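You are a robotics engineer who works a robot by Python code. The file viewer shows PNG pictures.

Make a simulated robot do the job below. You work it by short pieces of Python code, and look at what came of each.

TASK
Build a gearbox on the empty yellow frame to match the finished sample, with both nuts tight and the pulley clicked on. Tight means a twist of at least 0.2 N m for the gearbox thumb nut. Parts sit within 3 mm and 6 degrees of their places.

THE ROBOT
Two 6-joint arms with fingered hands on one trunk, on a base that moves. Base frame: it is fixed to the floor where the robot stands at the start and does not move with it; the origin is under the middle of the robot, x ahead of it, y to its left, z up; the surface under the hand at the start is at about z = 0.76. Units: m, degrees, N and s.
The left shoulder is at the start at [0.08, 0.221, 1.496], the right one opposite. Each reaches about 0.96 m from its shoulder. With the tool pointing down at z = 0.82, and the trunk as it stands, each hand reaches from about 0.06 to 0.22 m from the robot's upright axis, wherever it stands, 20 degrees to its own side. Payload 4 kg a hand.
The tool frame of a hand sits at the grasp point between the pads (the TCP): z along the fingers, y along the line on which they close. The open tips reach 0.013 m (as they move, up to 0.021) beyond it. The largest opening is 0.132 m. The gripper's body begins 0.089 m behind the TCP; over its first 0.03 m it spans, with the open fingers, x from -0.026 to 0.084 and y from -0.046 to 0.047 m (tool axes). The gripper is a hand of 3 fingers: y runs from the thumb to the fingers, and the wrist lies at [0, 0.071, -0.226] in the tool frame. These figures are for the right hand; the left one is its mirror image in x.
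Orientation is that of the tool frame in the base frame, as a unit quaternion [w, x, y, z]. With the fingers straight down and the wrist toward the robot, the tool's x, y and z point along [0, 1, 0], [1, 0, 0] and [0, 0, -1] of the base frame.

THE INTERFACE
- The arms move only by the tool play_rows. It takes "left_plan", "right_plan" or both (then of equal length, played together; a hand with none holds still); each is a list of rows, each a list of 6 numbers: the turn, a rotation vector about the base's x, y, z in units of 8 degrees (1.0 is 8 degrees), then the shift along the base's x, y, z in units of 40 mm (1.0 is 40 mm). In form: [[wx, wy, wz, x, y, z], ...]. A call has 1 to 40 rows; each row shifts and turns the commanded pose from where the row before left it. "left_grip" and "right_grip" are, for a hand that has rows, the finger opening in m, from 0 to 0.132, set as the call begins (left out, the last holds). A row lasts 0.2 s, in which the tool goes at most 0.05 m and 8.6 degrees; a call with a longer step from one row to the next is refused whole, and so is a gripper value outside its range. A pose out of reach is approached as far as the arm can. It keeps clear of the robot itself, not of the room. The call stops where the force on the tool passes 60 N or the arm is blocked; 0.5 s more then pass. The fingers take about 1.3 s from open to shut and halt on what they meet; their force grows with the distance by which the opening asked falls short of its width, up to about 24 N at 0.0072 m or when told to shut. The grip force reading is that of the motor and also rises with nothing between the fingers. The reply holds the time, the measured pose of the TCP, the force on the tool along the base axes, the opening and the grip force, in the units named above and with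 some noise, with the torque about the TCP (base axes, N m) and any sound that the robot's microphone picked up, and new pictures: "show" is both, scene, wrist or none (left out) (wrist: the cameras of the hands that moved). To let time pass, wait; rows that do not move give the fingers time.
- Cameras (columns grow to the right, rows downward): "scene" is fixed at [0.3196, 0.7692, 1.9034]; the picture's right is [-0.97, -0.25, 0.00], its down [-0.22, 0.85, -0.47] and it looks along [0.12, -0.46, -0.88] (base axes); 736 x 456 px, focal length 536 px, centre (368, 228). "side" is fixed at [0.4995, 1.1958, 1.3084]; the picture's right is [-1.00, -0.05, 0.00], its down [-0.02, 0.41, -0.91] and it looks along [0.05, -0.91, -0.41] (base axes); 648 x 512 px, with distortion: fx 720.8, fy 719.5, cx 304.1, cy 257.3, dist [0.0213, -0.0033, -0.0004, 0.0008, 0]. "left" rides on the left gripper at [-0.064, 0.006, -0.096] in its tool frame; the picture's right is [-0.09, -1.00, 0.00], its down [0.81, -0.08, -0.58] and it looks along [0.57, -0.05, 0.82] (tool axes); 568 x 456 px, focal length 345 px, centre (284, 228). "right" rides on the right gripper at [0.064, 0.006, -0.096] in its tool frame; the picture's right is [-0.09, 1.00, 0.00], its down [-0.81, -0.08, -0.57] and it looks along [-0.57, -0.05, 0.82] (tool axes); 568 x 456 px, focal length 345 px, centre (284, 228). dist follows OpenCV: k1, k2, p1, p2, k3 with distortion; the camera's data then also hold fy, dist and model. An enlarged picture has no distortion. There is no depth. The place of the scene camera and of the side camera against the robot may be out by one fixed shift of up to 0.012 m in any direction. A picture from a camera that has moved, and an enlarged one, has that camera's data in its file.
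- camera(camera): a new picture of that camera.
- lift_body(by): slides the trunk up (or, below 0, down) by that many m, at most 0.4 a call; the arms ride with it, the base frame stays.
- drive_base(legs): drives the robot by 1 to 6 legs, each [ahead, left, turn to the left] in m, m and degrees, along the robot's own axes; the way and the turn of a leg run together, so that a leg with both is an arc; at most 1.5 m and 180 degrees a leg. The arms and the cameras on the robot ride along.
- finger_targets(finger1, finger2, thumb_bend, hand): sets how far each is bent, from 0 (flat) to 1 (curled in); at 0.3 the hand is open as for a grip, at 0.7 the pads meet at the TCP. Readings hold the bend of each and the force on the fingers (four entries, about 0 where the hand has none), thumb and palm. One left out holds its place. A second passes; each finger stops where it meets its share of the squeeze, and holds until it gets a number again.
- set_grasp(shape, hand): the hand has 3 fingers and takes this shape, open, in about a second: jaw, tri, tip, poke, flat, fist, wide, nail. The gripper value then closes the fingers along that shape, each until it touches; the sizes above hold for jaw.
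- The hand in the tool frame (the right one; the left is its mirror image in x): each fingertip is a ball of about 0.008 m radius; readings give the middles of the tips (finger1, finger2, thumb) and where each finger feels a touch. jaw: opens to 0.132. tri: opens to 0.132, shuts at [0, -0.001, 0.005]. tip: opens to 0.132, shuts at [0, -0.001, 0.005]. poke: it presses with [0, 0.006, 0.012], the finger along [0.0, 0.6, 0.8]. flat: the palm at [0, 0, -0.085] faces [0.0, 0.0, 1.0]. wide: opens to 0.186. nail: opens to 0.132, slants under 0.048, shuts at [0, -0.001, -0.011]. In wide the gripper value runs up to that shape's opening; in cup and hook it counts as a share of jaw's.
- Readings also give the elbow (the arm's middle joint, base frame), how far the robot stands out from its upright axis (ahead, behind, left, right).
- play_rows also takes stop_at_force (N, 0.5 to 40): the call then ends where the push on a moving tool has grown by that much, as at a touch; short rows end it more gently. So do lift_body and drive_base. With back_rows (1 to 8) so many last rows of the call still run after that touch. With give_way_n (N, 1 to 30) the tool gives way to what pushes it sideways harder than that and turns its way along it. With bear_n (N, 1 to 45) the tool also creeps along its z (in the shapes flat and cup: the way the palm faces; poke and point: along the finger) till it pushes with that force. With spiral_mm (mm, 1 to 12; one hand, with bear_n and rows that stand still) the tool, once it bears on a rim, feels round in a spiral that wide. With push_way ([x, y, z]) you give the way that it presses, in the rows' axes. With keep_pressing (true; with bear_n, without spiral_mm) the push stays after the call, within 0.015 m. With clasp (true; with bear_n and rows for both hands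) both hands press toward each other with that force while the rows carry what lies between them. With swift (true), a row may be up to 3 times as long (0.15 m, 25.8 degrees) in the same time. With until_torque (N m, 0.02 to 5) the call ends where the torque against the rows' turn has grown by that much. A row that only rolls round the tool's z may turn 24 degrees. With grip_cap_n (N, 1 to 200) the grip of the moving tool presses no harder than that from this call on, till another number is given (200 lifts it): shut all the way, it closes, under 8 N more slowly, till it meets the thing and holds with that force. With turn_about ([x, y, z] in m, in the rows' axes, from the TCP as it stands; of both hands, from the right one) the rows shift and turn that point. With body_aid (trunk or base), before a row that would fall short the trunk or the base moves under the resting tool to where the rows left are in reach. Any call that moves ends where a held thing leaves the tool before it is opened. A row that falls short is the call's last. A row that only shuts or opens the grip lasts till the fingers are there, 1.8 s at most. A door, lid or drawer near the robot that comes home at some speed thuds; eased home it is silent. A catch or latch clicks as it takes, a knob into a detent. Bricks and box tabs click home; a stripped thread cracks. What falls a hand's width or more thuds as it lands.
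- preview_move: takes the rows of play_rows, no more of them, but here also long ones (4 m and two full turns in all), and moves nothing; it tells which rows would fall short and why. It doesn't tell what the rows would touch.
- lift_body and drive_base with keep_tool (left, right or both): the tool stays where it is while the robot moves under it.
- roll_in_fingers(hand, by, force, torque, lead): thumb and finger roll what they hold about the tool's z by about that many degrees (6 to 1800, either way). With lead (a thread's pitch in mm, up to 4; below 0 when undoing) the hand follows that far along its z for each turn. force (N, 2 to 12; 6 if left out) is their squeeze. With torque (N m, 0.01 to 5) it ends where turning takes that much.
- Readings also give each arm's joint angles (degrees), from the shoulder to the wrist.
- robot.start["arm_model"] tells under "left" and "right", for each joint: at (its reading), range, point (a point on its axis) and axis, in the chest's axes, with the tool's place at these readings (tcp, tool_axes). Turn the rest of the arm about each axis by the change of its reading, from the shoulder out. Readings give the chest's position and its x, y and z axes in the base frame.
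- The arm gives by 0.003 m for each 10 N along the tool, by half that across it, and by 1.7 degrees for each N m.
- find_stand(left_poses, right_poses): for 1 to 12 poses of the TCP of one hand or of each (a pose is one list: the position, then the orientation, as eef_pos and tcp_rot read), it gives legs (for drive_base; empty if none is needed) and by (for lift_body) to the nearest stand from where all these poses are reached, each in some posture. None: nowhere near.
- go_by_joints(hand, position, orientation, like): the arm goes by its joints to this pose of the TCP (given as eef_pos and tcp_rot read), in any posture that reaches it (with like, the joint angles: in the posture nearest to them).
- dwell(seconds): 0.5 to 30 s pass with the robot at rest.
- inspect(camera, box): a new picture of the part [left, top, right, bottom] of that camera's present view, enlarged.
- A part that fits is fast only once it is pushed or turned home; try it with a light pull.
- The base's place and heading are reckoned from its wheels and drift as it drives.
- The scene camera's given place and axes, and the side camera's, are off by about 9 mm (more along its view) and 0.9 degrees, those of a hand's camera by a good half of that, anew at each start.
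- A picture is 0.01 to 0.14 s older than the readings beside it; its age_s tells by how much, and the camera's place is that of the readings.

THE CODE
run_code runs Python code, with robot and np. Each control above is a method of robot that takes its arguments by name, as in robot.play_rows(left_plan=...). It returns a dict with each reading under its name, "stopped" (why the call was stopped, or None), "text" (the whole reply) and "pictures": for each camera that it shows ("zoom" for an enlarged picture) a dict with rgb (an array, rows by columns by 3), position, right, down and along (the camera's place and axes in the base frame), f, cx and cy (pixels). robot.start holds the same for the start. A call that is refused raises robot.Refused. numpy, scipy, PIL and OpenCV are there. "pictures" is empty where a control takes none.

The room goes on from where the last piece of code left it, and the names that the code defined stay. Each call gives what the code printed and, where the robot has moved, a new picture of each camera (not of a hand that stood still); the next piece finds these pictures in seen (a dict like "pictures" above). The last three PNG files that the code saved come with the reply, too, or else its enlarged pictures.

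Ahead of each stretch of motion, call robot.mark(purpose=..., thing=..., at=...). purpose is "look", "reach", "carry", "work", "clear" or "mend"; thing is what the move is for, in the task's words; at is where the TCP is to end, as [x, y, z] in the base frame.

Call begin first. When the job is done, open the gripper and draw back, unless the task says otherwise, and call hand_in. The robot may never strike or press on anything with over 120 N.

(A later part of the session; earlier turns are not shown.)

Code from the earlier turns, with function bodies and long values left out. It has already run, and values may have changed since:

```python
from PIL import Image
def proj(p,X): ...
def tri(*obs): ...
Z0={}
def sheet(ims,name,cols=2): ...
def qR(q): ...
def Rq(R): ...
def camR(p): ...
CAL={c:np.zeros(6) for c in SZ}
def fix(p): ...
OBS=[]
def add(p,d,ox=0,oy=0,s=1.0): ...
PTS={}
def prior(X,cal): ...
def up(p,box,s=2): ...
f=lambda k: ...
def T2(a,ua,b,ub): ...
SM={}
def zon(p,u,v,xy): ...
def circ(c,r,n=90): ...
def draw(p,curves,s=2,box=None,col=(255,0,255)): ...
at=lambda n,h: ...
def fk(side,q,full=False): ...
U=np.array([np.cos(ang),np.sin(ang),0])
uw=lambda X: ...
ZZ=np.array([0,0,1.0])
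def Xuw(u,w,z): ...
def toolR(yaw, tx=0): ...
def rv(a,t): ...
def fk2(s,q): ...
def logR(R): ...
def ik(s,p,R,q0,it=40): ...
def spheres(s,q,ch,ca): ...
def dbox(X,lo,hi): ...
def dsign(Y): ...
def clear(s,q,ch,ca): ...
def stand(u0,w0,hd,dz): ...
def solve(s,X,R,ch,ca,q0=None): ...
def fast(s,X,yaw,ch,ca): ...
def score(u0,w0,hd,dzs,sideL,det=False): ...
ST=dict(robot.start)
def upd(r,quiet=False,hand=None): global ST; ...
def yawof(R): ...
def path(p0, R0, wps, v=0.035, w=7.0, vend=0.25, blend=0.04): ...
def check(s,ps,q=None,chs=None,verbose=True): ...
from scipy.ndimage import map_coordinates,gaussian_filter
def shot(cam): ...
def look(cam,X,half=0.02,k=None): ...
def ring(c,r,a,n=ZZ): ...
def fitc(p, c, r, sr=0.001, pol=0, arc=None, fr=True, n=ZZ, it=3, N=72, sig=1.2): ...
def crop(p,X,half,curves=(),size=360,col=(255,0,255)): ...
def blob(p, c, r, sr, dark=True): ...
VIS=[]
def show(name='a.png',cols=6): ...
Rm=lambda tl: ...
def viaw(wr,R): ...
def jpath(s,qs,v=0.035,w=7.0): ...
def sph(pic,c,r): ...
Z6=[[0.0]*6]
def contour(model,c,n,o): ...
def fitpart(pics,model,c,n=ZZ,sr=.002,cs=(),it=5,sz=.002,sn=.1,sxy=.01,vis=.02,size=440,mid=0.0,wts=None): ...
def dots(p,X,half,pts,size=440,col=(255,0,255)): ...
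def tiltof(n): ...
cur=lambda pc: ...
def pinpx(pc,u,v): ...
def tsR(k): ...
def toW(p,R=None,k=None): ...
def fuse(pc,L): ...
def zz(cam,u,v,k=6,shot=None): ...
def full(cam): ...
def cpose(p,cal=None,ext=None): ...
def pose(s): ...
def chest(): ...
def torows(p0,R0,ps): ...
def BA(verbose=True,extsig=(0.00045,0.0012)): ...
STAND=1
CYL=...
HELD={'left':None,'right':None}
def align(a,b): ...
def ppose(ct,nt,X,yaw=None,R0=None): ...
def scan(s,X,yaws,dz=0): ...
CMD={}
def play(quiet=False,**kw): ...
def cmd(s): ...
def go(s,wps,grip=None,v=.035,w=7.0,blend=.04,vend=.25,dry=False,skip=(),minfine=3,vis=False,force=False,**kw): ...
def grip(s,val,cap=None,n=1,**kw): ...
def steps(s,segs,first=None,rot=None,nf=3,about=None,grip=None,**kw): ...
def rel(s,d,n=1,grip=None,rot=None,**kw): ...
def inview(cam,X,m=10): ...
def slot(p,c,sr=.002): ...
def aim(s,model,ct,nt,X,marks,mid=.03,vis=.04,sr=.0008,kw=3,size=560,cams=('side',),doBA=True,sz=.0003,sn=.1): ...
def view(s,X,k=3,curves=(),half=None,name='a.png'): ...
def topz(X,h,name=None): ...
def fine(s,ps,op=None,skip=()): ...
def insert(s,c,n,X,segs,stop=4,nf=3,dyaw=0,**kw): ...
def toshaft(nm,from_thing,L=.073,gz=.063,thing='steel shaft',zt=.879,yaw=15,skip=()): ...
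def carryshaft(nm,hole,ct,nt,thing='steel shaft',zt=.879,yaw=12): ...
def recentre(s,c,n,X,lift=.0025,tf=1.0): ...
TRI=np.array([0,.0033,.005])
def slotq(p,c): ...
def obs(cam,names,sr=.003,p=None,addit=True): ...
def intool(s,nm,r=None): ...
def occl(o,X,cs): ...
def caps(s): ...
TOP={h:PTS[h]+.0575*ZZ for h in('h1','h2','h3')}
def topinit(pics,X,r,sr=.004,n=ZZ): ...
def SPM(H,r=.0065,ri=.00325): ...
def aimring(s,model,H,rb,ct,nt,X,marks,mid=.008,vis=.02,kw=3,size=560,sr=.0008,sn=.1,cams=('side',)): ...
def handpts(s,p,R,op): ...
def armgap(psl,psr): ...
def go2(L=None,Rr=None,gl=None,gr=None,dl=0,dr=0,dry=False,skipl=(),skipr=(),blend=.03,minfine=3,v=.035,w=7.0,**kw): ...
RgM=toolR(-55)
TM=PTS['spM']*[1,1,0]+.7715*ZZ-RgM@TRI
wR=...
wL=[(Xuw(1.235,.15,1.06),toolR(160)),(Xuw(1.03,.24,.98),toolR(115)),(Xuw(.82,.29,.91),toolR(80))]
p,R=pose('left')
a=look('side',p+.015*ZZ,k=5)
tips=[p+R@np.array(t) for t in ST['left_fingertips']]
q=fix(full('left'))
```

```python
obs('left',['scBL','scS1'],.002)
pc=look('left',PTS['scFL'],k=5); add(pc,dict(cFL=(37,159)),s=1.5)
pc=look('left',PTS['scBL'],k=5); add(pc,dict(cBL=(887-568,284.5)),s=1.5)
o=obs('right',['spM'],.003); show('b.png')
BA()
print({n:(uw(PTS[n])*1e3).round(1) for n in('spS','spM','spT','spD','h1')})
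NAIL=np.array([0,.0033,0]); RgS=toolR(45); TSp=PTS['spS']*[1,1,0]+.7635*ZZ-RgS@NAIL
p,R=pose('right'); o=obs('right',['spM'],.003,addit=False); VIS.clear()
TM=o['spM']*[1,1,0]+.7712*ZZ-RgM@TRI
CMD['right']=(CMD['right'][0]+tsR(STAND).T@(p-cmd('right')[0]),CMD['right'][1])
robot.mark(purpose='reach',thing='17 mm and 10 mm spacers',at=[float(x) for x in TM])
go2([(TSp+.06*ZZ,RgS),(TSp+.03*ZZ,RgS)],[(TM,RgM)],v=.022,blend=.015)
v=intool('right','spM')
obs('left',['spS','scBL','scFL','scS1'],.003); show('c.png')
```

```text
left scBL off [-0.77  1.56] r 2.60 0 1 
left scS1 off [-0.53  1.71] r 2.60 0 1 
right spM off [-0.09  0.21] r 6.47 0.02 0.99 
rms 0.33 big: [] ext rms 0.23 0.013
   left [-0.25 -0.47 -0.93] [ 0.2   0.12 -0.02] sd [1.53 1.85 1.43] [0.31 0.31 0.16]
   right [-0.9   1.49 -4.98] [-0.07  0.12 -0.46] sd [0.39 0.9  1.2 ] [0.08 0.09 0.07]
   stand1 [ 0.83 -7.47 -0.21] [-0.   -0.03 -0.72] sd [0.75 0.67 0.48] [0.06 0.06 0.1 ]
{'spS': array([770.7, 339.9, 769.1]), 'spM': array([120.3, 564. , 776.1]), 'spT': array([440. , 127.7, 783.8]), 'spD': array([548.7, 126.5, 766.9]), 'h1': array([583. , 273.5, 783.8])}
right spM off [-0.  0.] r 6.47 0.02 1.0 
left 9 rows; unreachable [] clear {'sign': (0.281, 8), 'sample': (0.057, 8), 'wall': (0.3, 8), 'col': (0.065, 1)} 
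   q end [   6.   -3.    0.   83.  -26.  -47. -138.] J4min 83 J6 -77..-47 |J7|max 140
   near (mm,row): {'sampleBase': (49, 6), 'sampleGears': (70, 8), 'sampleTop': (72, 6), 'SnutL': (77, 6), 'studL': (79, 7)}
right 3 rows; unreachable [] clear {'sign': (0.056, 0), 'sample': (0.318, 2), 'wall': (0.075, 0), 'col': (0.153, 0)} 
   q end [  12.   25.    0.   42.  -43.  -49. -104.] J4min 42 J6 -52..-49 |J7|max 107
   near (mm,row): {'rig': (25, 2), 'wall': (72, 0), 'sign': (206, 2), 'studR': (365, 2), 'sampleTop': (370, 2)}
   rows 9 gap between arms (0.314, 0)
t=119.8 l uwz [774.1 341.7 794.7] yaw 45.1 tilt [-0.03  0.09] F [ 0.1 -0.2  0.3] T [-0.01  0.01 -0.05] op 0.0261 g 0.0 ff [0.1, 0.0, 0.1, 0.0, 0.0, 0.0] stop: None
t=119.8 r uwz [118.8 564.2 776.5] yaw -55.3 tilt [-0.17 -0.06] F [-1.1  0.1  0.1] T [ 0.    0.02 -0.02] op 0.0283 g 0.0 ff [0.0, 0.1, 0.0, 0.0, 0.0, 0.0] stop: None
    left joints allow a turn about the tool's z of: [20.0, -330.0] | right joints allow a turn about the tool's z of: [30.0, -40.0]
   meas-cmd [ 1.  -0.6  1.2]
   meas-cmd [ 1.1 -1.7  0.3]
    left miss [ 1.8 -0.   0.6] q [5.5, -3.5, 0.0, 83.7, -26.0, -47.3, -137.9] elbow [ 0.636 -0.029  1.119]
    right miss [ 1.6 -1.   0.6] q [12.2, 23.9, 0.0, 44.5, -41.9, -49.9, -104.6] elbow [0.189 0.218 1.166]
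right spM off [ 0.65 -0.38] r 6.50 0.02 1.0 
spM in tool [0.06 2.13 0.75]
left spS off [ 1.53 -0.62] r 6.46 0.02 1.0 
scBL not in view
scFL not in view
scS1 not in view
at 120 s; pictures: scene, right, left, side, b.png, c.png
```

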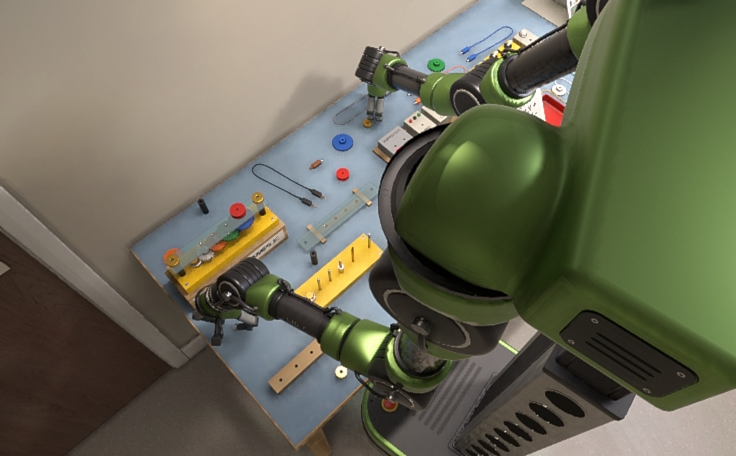

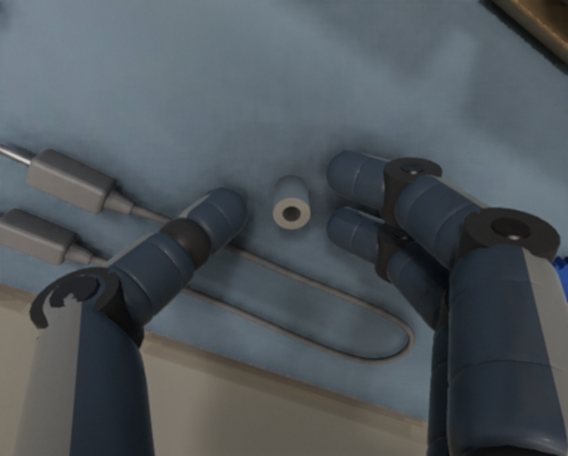

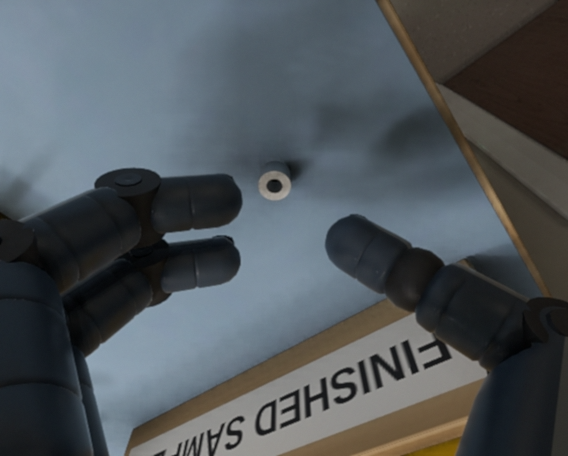

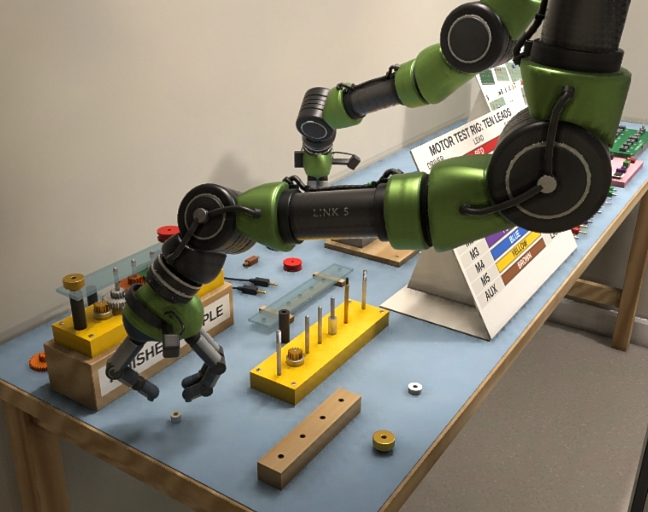

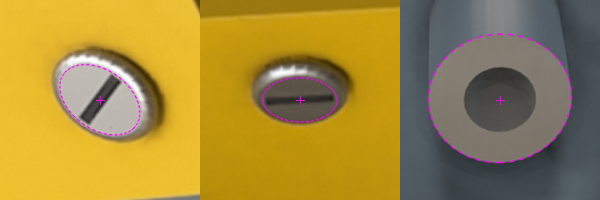

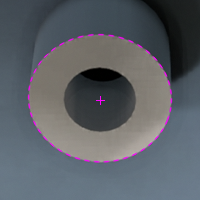

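```python
BA()
p,R=pose('left'); tips=[p+R@np.array(t) for t in ST['left_fingertips']]; print((uw(p)*1e3).round(1),(R.T@(PTS['spS']-p)*1e3).round(2))
b=look('left',p-.003*ZZ+R@np.array([0,0,-.008]),k=2.2); a=look('side',p-.005*ZZ,k=6)
cur=lambda pc:[sph(pc,t,r) for t,r in zip(tips,(.008,.008,.009))]+[circ(PTS['spS'],.0065)]
sheet([crop(a,p-.005*ZZ,.045,cur(a),700),crop(b,p+.005*ZZ,.034,cur(b),700)],'a.png')
```

```text
rms 0.32 big: [] ext rms 0.23 0.013
   left [-0.9   1.04 -0.88] [0.43 0.23 0.09] sd [0.91 1.23 1.39] [0.22 0.24 0.14]
   right [-0.96  1.46 -4.94] [-0.07  0.12 -0.45] sd [0.39 0.9  1.2 ] [0.08 0.09 0.07]
   stand1 [ 0.75 -7.47 -0.2 ] [-0.01 -0.03 -0.71] sd [0.75 0.67 0.48] [0.06 0.06 0.1 ]
[774.5 342.2 794.2] [ 1.01  4.18 25.22]
at 120 s; pictures: a.png
```

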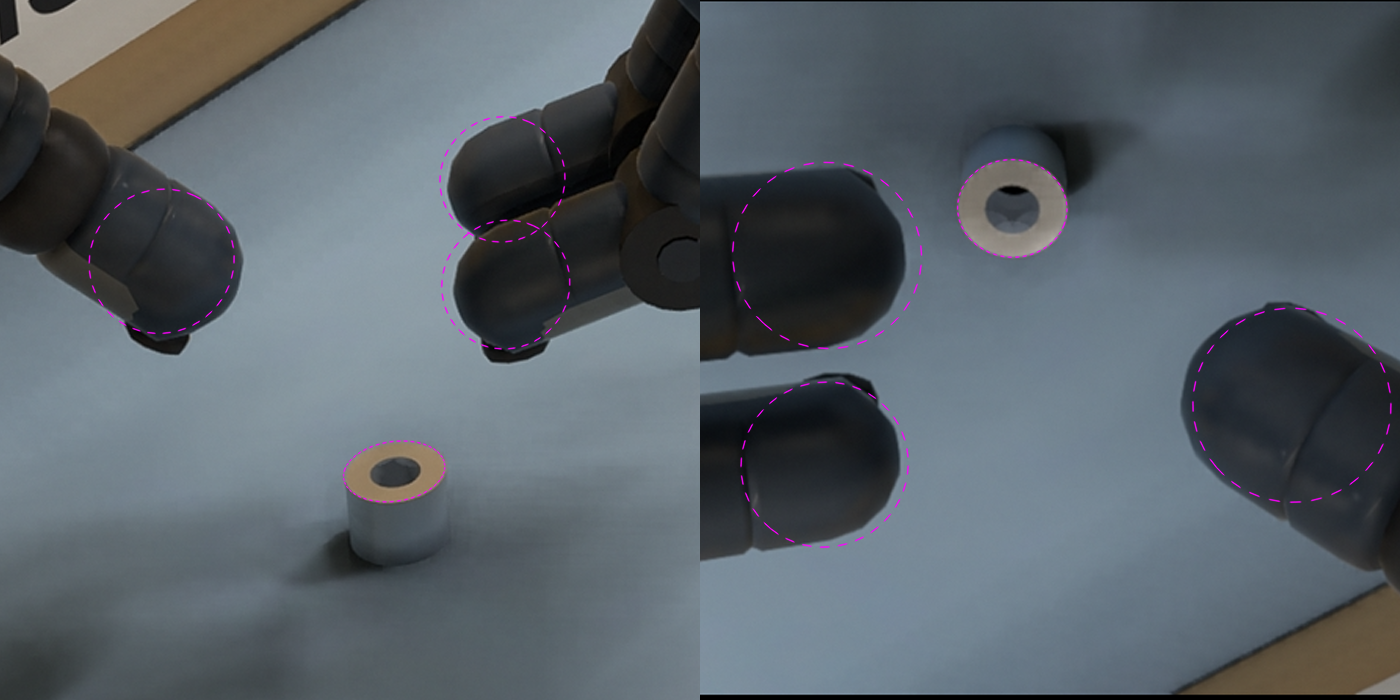

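```python
for dz in(-.1,-.14):
    scan('left',PTS['h2']+.03*ZZ,(0,10,20),dz); scan('left',PTS['h4']+.03*ZZ,(-10,0,10),dz); scan('left',PTS['h4']+.11*ZZ,(-10,0,10),dz); scan('left',PTS['studL']+.05*ZZ,(20,40,60),dz); scan('left',PTS['studR']+.05*ZZ,(-15,0),dz)
r=grip('right',0.0,cap=5.5,n=2)
robot.mark(purpose='reach',thing='10 mm spacer',at=[float(x) for x in TSp-.004*ZZ])
p,R=pose('left'); T=PTS['spS']*[1,1,0]+.7635*ZZ-RgS@np.array([0,.0038,0])
go('left',[(T,RgS)],v=.014,vis=True)
v=intool('left','spS')
b=look('right',pose('right')[0],k=3); a=look('side',PTS['spS'],k=6); sheet([a,b],'a.png')
```

```text
left [552. 274. 814.] -0.1 0:J4 117 J6 -61 J7 -160 col 27 | 10:J4 117 J6 -64 J7 -147 col 30 | 20:J4 116 J6 -69 J7 -135 col 33
left [482. 274. 814.] -0.1 -10:J4 115 J6 -62 J7 -159 col 40 | 0:J4 114 J6 -65 J7 -146 col 42 | 10:J4 113 J6 -70 J7 -135 sign 43
left [482. 274. 894.] -0.1 -10:J4 126 J6 -75 J7 -162 col 40 | 0:J4 126 J6 -78 J7 -151 col 42 | 10:J4 125 J6 -83 J7 -141 col 44
left [647. 273. 899.] -0.1 20:J4 131 J6 -76 J7 -160 col 7 | 40:J4 129 J6 -84 J7 -139 col 17 | 60:J4 127 J6 -96 J7 -121 col 30
left [430. 274. 900.] -0.1 -15:J4 123 J6 -77 J7 -160 sign 18 | 0:J4 122 J6 -82 J7 -145 sign 18
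left [552. 274. 814.] -0.14 0:J4 124 J6 -67 J7 -162 col 26 | 10:J4 123 J6 -71 J7 -149 col 30 | 20:J4 122 J6 -76 J7 -138 col 33
left [482. 274. 814.] -0.14 -10:J4 121 J6 -68 J7 -161 col 40 | 0:J4 120 J6 -72 J7 -149 col 42 | 10:J4 119 J6 -76 J7 -138 sign 42
left [482. 274. 894.] -0.14 -10:J4 131 J6 -82 J7 -164 col 42 | 0:J4 131 J6 -85 J7 -154 col 44 | 10:J4 129 J6 -89 J7 -144 col 46
left [647. 273. 899.] -0.14 20:J4 136 J6 -83 J7 -162 col 15 | 40:J4 134 J6 -91 J7 -142 col 26 | 60:J4 131 J6 -102 J7 -126 col 39
left [430. 274. 900.] -0.14 -15:J4 128 J6 -84 J7 -162 sign 18 | 0:J4 127 J6 -89 J7 -148 sign 18
t=121.7 r uwz [118.7 564.2 776.9] yaw -55.3 tilt [-0.17 -0.06] F [-0.7  0.4 -0.1] T [0.   0.02 0.02] op 0.0 g 4.5 ff [3.8, 1.9, 0.0, 0.0, 4.7, 0.1] stop: None
    left_mean force: [0.15, 0.25, -0.21] | right_mean force: [-0.02, -0.19, 0.23] | right_touch: [[0.0058, 0.0077, 0.0052], [-0.0052, 0.007, 0.0051], [0.0007, -0.0008, 0.0047]] | right joints allow a turn about the tool's z of: [30.0, -40.0]
   meas-cmd [ 0.7 -1.1  0.5]
   tips [[11.7, 12.1, 5.4], [-11.7, 7.8, 5.4], [0.5, -7.8, 3.8]]
left 5 rows; unreachable [] clear {'sign': (0.277, 4), 'sample': (0.048, 4), 'wall': (0.299, 4), 'col': (0.085, 0)} 
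   q end [   6.   -1.    0.   76.  -28.  -42. -135.] J4min 76 J6 -46..-42 |J7|max 138
   near (mm,row): {'sampleBase': (49, 4), 'sampleGears': (66, 4), 'sampleTop': (72, 4), 'SnutL': (77, 4), 'studL': (80, 4)}
t=123.3 l uwz [774.3 342.2 762.8] yaw 45.1 tilt [-0.02  0.08] F [-0.5 -0.8 -0.9] T [-0.02  0.03  0.04] op 0.0261 g 0.0 ff [0.1, 0.0, 0.0, 0.1, 0.1, 0.0] stop: None
    right_touch: [[0.0067, 0.0077, 0.005], [-0.0048, 0.0062, 0.0052], [0.0015, 0.0001, 0.0036]] | left joints allow a turn about the tool's z of: [20.0, -330.0]
   meas-cmd [ 1.6 -1.1  0.1]
   miss [ 1.4  1.2 -1.4] q [5.3, -1.7, 0.0, 76.3, -28.7, -42.3, -134.2]
left spS off [ 1.17 -0.36] r 6.41 0.02 1.0 
spS in tool [-0.95  5.03 -6.88]
at 123 s; pictures: scene, right, left, side, a.png
```

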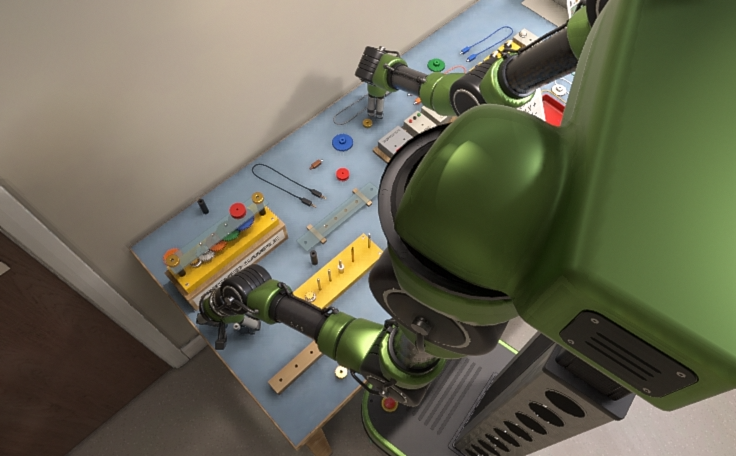

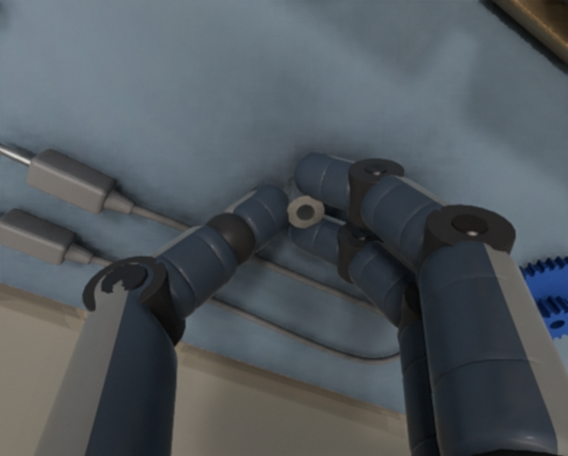

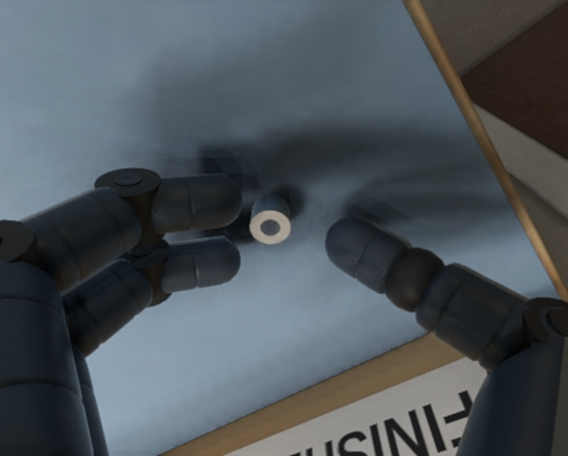

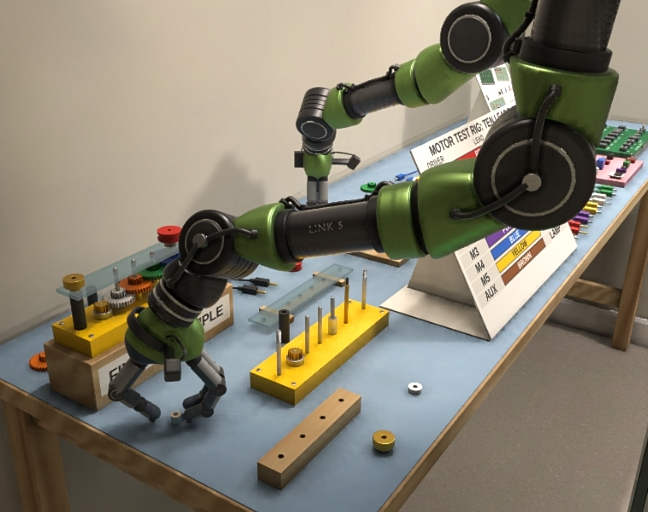

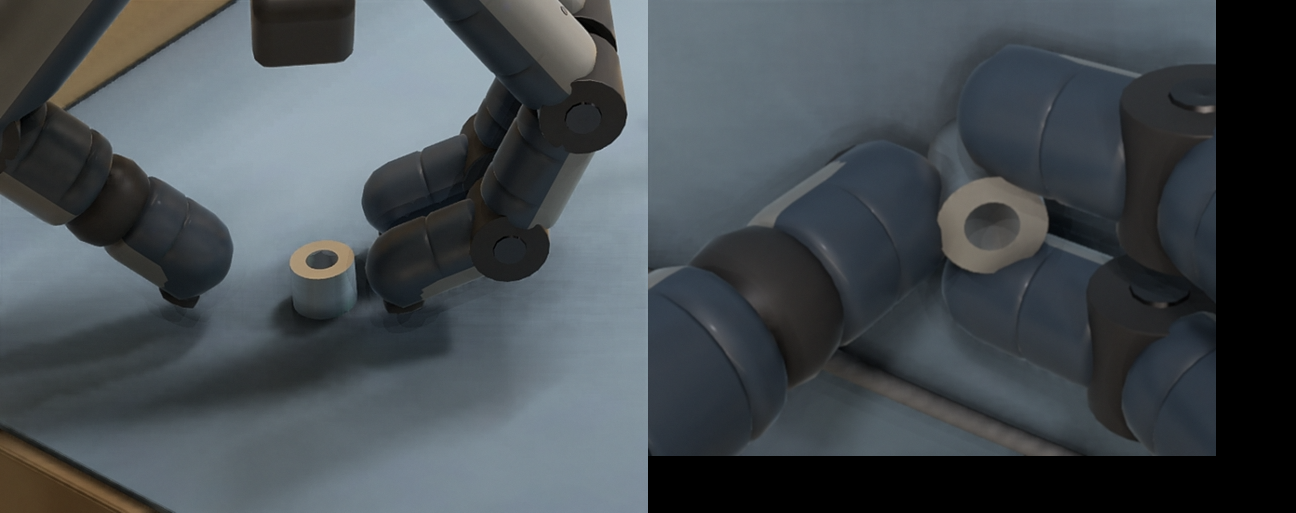

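```python
r=play(left_plan=Z6*4,bear_n=3); print(ST['left_fingertips'])
r=play(left_plan=Z6*2,left_grip=0.0,bear_n=3,grip_cap_n=5); print(ST['left_fingertips'])
full('left'); a,b=view('left',PTS['spS'])
```

```text
t=124.5 l uwz [774.  343.2 758.4] yaw 45.1 tilt [-0.02  0.08] F [ 0.3 -0.2  0.7] T [-0.01 -0.01 -0.04] op 0.0261 g 0.0 ff [0.0, 0.1, 0.0, 0.1, 0.2, 0.0] stop: None
    left_mean force: [0.32, 0.08, -0.22] | right_mean force: [-0.25, 0.39, -0.09] | right_touch: [[0.0061, 0.0077, 0.0051], [-0.0051, 0.0073, 0.0045], [0.0024, -0.0007, 0.0043]] | left joints allow a turn about the tool's z of: [20.0, -330.0]
[[-0.012, 0.0204, -0.0107], [0.0113, 0.0209, -0.011], [-0.0007, -0.0223, -0.012]]
t=127.2 l uwz [774.  343.8 756.8] yaw 45.1 tilt [-0.02  0.08] F [-0.3  1.2  1.7] T [ 0.   -0.05  0.01] op 0.0016 g 5.1 ff [3.7, 2.7, 0.0, 0.1, 5.5, 0.0] stop: None
    left_mean force: [0.8, 0.55, 2.6] | left_touch: [[-0.0068, 0.006, -0.0112], [0.0061, 0.0059, -0.0103], [-0.0007, -0.0026, -0.0108]] | right_mean force: [-0.07, 0.23, -0.24] | right_touch: [[0.0062, 0.0079, 0.0047], [-0.0053, 0.0067, 0.0053], [0.0012, 0.0001, 0.0039]] | left joints allow a turn about the tool's z of: [20.0, -330.0]
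[[-0.0121, 0.0091, -0.0112], [0.0127, 0.0087, -0.0112], [-0.0002, -0.0097, -0.0127]]
at 127 s; pictures: scene, left, side, a.png
```

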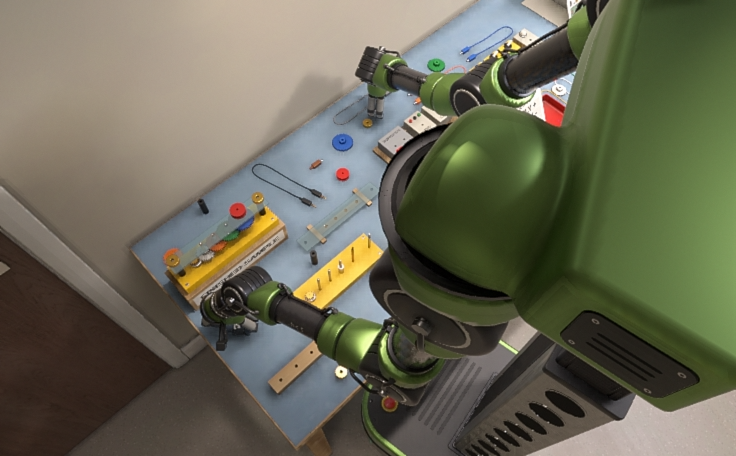

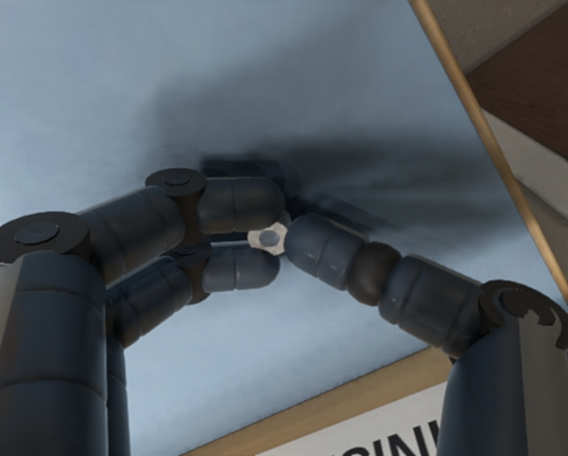

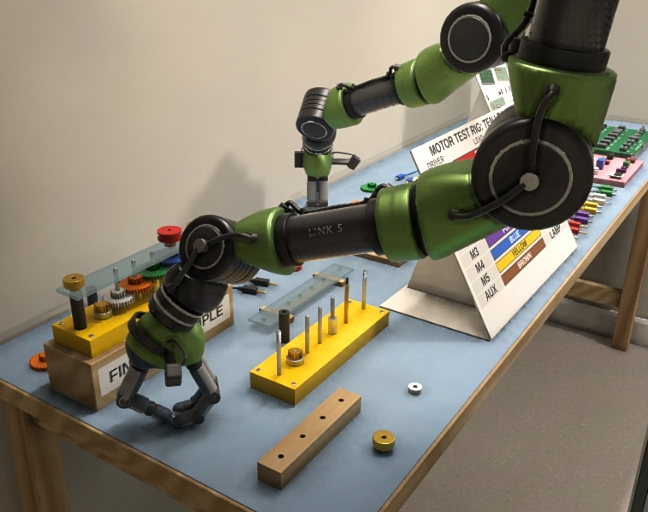

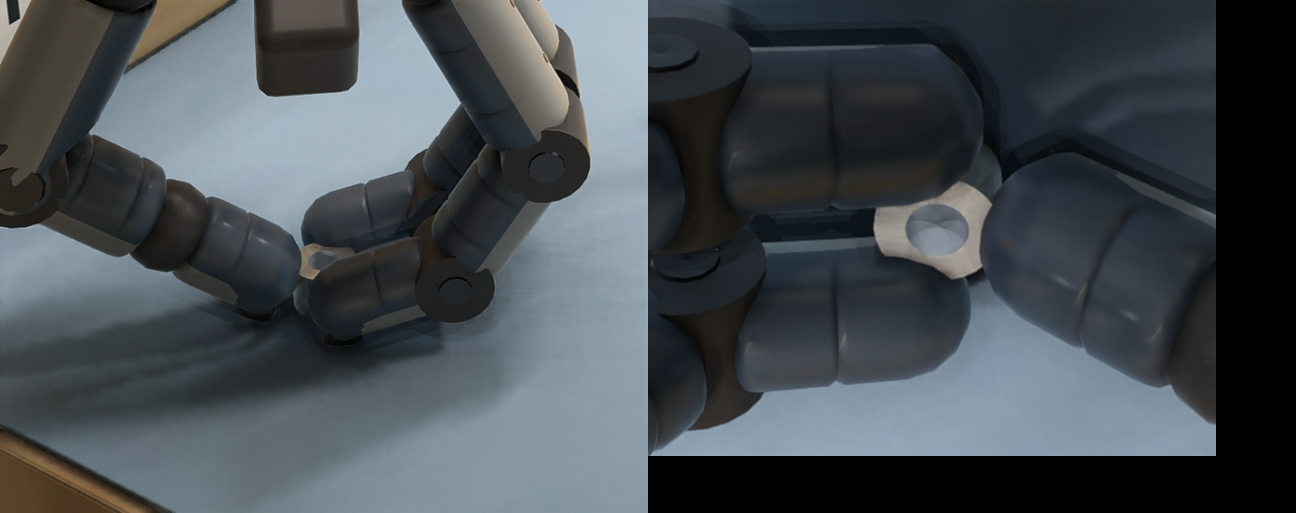

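```python
robot.mark(purpose='carry',thing='10 mm spacer',at=[float(x) for x in PTS['h1']])
rows=[[0,0,0,0,0,d/40] for d in(4,8,8,5)]
r=play(left_plan=rows,right_plan=rows); full('left');full('right')
p,R=pose('left'); a,b=view('left',p+.008*ZZ)
HS=.0102
top=topinit([a,b],p+R@np.array([0,.0045,-.0123]),.0032,.003); print('top in tool',(R.T@(top-p)*1e3).round(2))
c,n=fitpart([a,b],SPM(HS),top-HS*ZZ,ZZ,sr=.0007,cs=[(a_,b_,r-.0004) for a_,b_,r in caps('left')],vis=.016,mid=.006,it=6,size=560,sz=.001); show('b.png',cols=3)
print((R.T@(c-p)*1e3).round(2),R.T@n)
```

```text
t=128.5 l uwz [774.3 343.6 781.7] yaw 45.1 tilt [-0.02  0.08] F [-0.4  0.1 -0.1] T [-0.02 -0.02  0.01] op 0.0013 g 5.2 ff [3.7, 2.7, 0.1, 0.0, 4.5, 0.0] stop: None
t=128.5 r uwz [120.  563.6 801.6] yaw -55.4 tilt [-0.17 -0.06] F [-0.2  0.  -0.9] T [ 0.02 -0.    0.  ] op 0.0 g 6.0 ff [5.0, 2.5, 0.0, 0.1, 5.5, 0.0] stop: None
    left_touch: [[-0.006, 0.0061, -0.0111], [0.006, 0.0065, -0.0104], [-0.0016, -0.0016, -0.0116]] | right_touch: [[0.0076, 0.0077, 0.0046], [-0.0045, 0.007, 0.0049], [0.0026, 0.0005, 0.0043]] | left joints allow a turn about the tool's z of: [20.0, -330.0] | right joints allow a turn about the tool's z of: [50.0, -40.0]
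   meas-cmd [ 0.3 -0.2 -0.1]
   meas-cmd [ 1.8 -1.5  0.1]
   bore side r 2.97 0.125 0.68
   bore left r 3.21 0.102 1.0
   tri [0.0, 0.0]
top in tool [ 0.91  5.24 -9.73]
[0.82 4.76 0.17] [-0.0128  0.051  -0.9986]
at 129 s; pictures: scene, right, left, side, a.png, b.png
```

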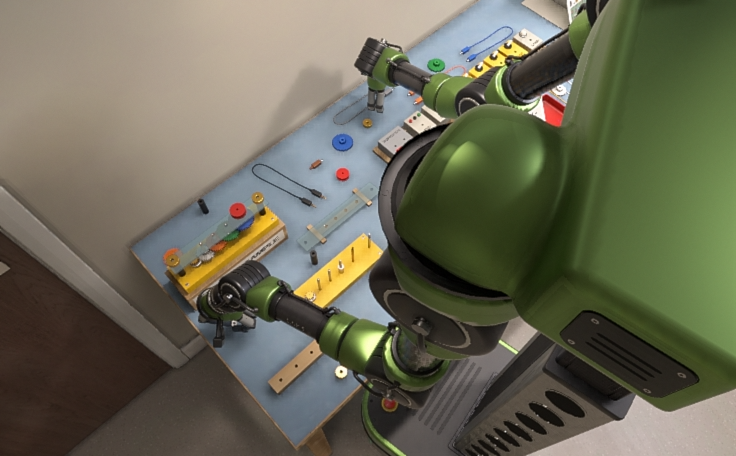

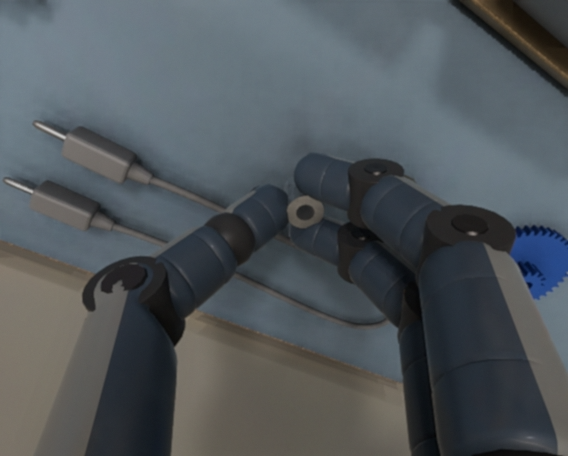

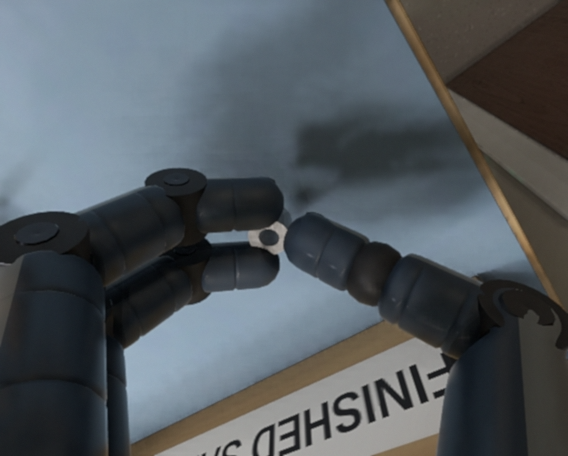

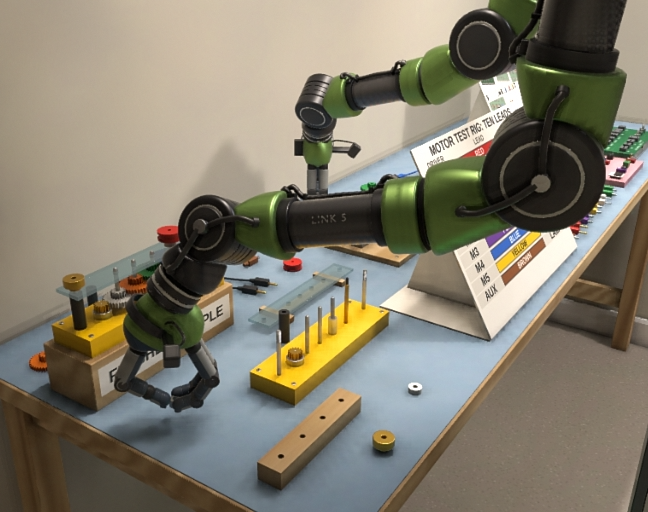

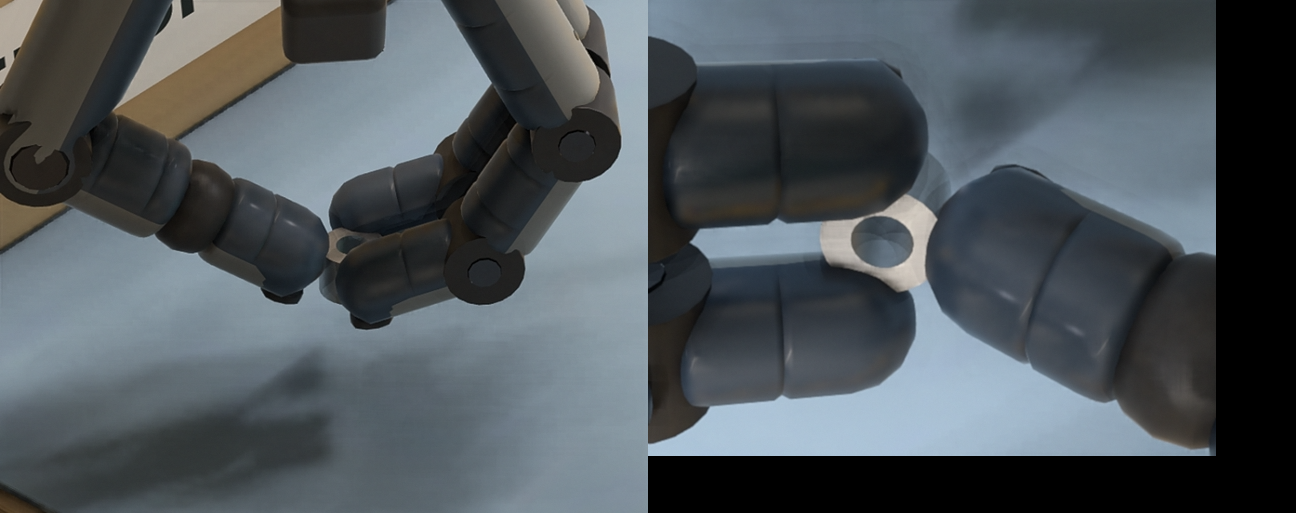

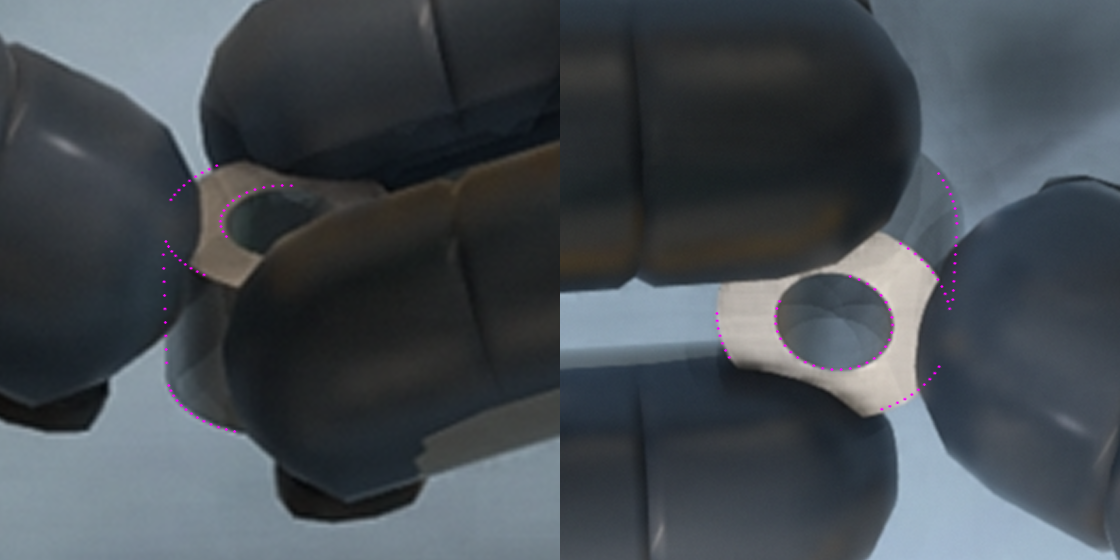

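```python
def fingergeo(s,op,shape=None):
    shape=shape or ST[s+'_shape']; nl=np.clip((.06-op)/.012,0,1) if shape=='nail' else 0; y=op/2+.0085; ky=np.interp(op,[0,.025,.046,.132],[.040,.047,.052,.064])+nl*.008; out=[]
    for x,sg in((.012,1),(-.012,1),(0,-1)):
        t=np.array([x,sg*y,.005-.016*nl]); k=np.array([x,sg*ky,-.043-.006*nl if sg>0 else -.041+.004*nl])
        d=np.array([0,sg*np.interp(op,[0,.05,.132],[.016,.012,0] if sg>0 else [.011,.008,-.002]),-np.interp(op,[0,.132],[.011,.018])])*(1-nl)+nl*np.array([0,sg*(.02 if sg>0 else .015),-.006 if sg>0 else -.009])
        out.append((t,t+d,k,np.array([x,sg*.026,-.088])))
    return out
def handpts(s,p,R,op):
    C=[];r=[]
    for t,j,k,b in fingergeo(s,op):
        for v,rr in((t,.009),((t+j)/2,.009),((j+k)/2,.009),(k*.67+b*.33,.0095),(k*.33+b*.67,.0095)): C.append(p+R@v);r.append(rr)
        for dx in(-.004,.004):
            C.append(p+R@(k+[dx,0,0]));r.append(.0105); C.append(p+R@(j+[dx,0,0]));r.append(.009)
    sg=-1 if s=='left' else 1
    for v,rr in(([0,.016,-.115],.031),([0,-.016,-.115],.031),([sg*.072,.007,-.106],.017),([sg*.045,.006,-.115],.01),([-sg*.036,0,-.13],.014),([0,.015,-.158],.036),([0,.035,-.183],.04)): C.append(p+R@np.array(v));r.append(rr)
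    if HELD[s] is not None:
        for v,rr in HELD[s]: C.append(p+R@np.array(v));r.append(rr)
    return np.array(C),np.array(r)
def caps(s):
    p,R=pose(s); out=[]
    for i,((t0,j,k,b),t) in enumerate(zip(fingergeo(s,max(ST[s+'_opening'],0)),ST[s+'_fingertips'])):
        t=np.array(t); x=np.sign(t[0])*.012 if i<2 else 0; t[0]=x; j=t+(j-t0); k=k.copy();b=b.copy();k[0]=b[0]=x
        out+=[(p+R@t,p+R@j,.0087 if i<2 else .0094),(p+R@(j+[0,np.sign(k[1])*.002,0]),p+R@k,.012),(p+R@k,p+R@b,.014)]
    return out
ctS=np.array([.0003,.0048,-.0005]); ntS=np.array([0,.045,-.999]); HELD['left']=[(ctS+ntS*.005,.008)]
CYL['motor']=(PTS['hm']+.0185*ZZ,.0096); CYL['motorB']=(PTS['hm']+.0087*ZZ,.012)
tg=ppose(ctS,ntS,TOP['h1']+.005*ZZ,27); p,R=cmd('left')
fine('left',[(tg[0]-.0625*ZZ,tg[1])]*8,op=0.0,skip=('h1s',)) if False else None
C,r_=handpts('left',tg[0]-.0625*ZZ,tg[1],0.0)
print({k:round(float((np.hypot(np.maximum(np.linalg.norm(C[:-1,:2]-X[:2],axis=1)-rr,0),np.maximum(C[:-1,2]-X[2],0))-r_[:-1]).min())*1e3) for k,(X,rr) in CYL.items() if k in('motor','motorB','h2s','studL','sl2')})
go('left',[(p+.05*ZZ,R),(Xuw(.68,.31,.872),toolR(35)),(tg[0]+.016*ZZ+.008*U,tg[1]),(tg[0]+.008*ZZ,tg[1]),tg],blend=.016,skip=('h1s',))
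q=fix(full('left')); print({n:proj(q,PTS[n]).round() for n in ['scFL','scBL','scFR','scBR','sl2','spD','studL','studR','nutB']})
```

```text
{'studL': 32, 'sl2': 48, 'motor': 2, 'h2s': 3, 'motorB': 0}
left 10 rows; unreachable [] clear {'sign': (0.127, 9), 'sample': (0.055, 0), 'wall': (0.298, 0), 'col': (0.019, 6)} 
   q end [ -25.  -16.    0.  104.  -27.  -62. -131.] J4min 83 J6 -63..-47 |J7|max 142
   near (mm,row): {'h2s': (14, 9), 'studL': (21, 6), 'h3s': (37, 9), 'motor': (45, 9), 'sampleBase': (47, 1)}
t=131.2 l uwz [584.7 277.2 845.7] yaw 26.8 tilt [1.38 2.16] F [-0.2 -0.3  0. ] T [ 0.    0.   -0.01] op 0.0012 g 5.0 ff [3.6, 2.7, 0.0, 0.0, 4.1, 0.1] stop: None
    left_touch: [[-0.0058, 0.006, -0.0108], [0.0068, 0.0065, -0.0116], [-0.0011, -0.0022, -0.0117]] | right_touch: [[0.0065, 0.0074, 0.0047], [-0.0048, 0.0057, 0.0041], [0.0022, -0.0007, 0.0048]] | left joints allow a turn about the tool's z of: [30.0, -80.0]
   meas-cmd [-0.8 -0.5  0.2]
   miss [-0.3  0.   0.4] q [-25.5, -16.0, 0.0, 104.4, -27.6, -61.9, -129.9]
{'scFL': array([320., -54.]), 'scBL': array([434.,  42.]), 'scFR': array([126., 312.]), 'scBR': array([199., 342.]), 'sl2': array([345., 292.]), 'spD': array([-29.,  26.]), 'studL': array([411.,  35.]), 'studR': array([129., 416.]), 'nutB': array([-101., -499.])}
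at 131 s; pictures: scene, left, side
```

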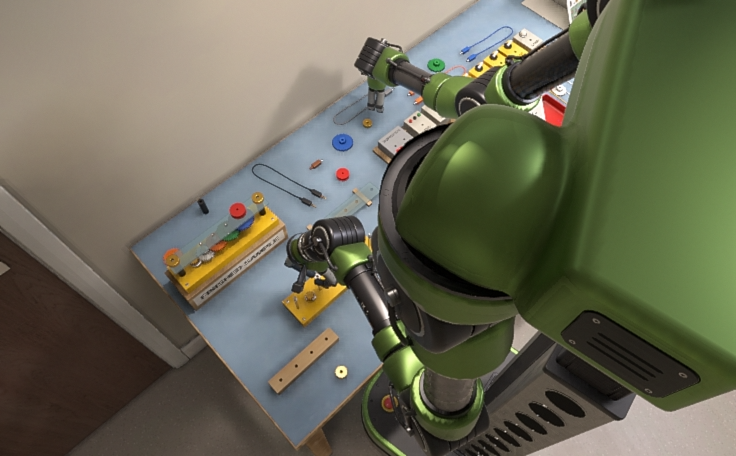

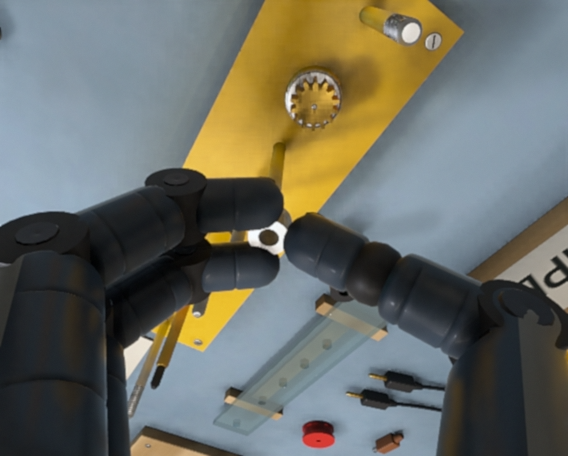

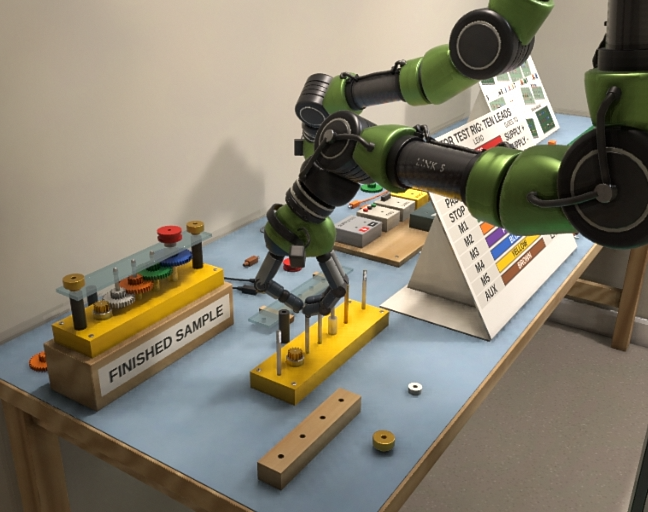

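```python
def studobs(cam,n,sr=.003):
    pp=look(cam,PTS[n],.014); q=fix(pp); best=None
    g=np.arange(-sr,sr+1e-9,.0003); im=gaussian_filter(pp['rgb'].astype(float).mean(-1),1.0); a=np.linspace(0,2*np.pi,24,endpoint=False)
    C=np.array([PTS[n]+[x,y,0] for x in g for y in g])
    def sm(r): uv=proj(q,(C[:,None]+ring([0,0,0],r,a)[None]).reshape(-1,3))-.5; return map_coordinates(im,[uv[:,1],uv[:,0]],order=1,mode='nearest').reshape(len(C),-1)
    sc=np.sqrt(np.abs(sm(.00165)-sm(.0023))).mean(1)-np.sqrt(np.abs(sm(.0016)-sm(.0008))).mean(1); c=C[sc.argmax()]
    c,r2,e,sh=fitc(pp,c,.002,.0004); print(cam,n,'off',(uw(c-PTS[n])*1e3).round(2)[:2],'r %.2f'%(r2*1e3),e,sh); VIS.append(crop(pp,c,.007,[circ(c,r2),c],200))
    if e<.06 and abs(r2-.002)<.0002: OBS.append((pp,n,*proj(q,c),max(1,pp['f']/1200)))
    else: print('DROPPED')
studobs('left','studL')
c,n,pics=aimring('left',SPM(HS),HS,.0032,ctS,ntS,TOP['h1'],['scBL','scBR','red'],mid=.004,vis=.018,sn=.05)
print(CAL['left']*1e3,uw(PTS['studL'])*1e3)
```

```text
left studL off [ 0.31 -0.26] r 2.01 0.02 1.0
left scBL off [-0.06 -0.26] r 2.60 0 1 
left scBR off [-1.55 -0.02] r 2.60 0 1 
left red off [-1.05  0.72] r 2.28 0.024 1.0 
   bore side r 3.33 0.307 1.0
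   bore left r 3.26 0.049 1.0
   tri [0.0001, 0.0001]
in tool [ 0.7  4.3 -0.3] [-0.026  0.098 -0.995] off [-0.39  0.68  4.98] tilt [ 0.23 -3.53]
[-0.9326  1.193  -0.6938  8.6792  4.6055  2.3182] [647.6737 273.123  849.663 ]
at 131 s; pictures: b.png, a.png
```

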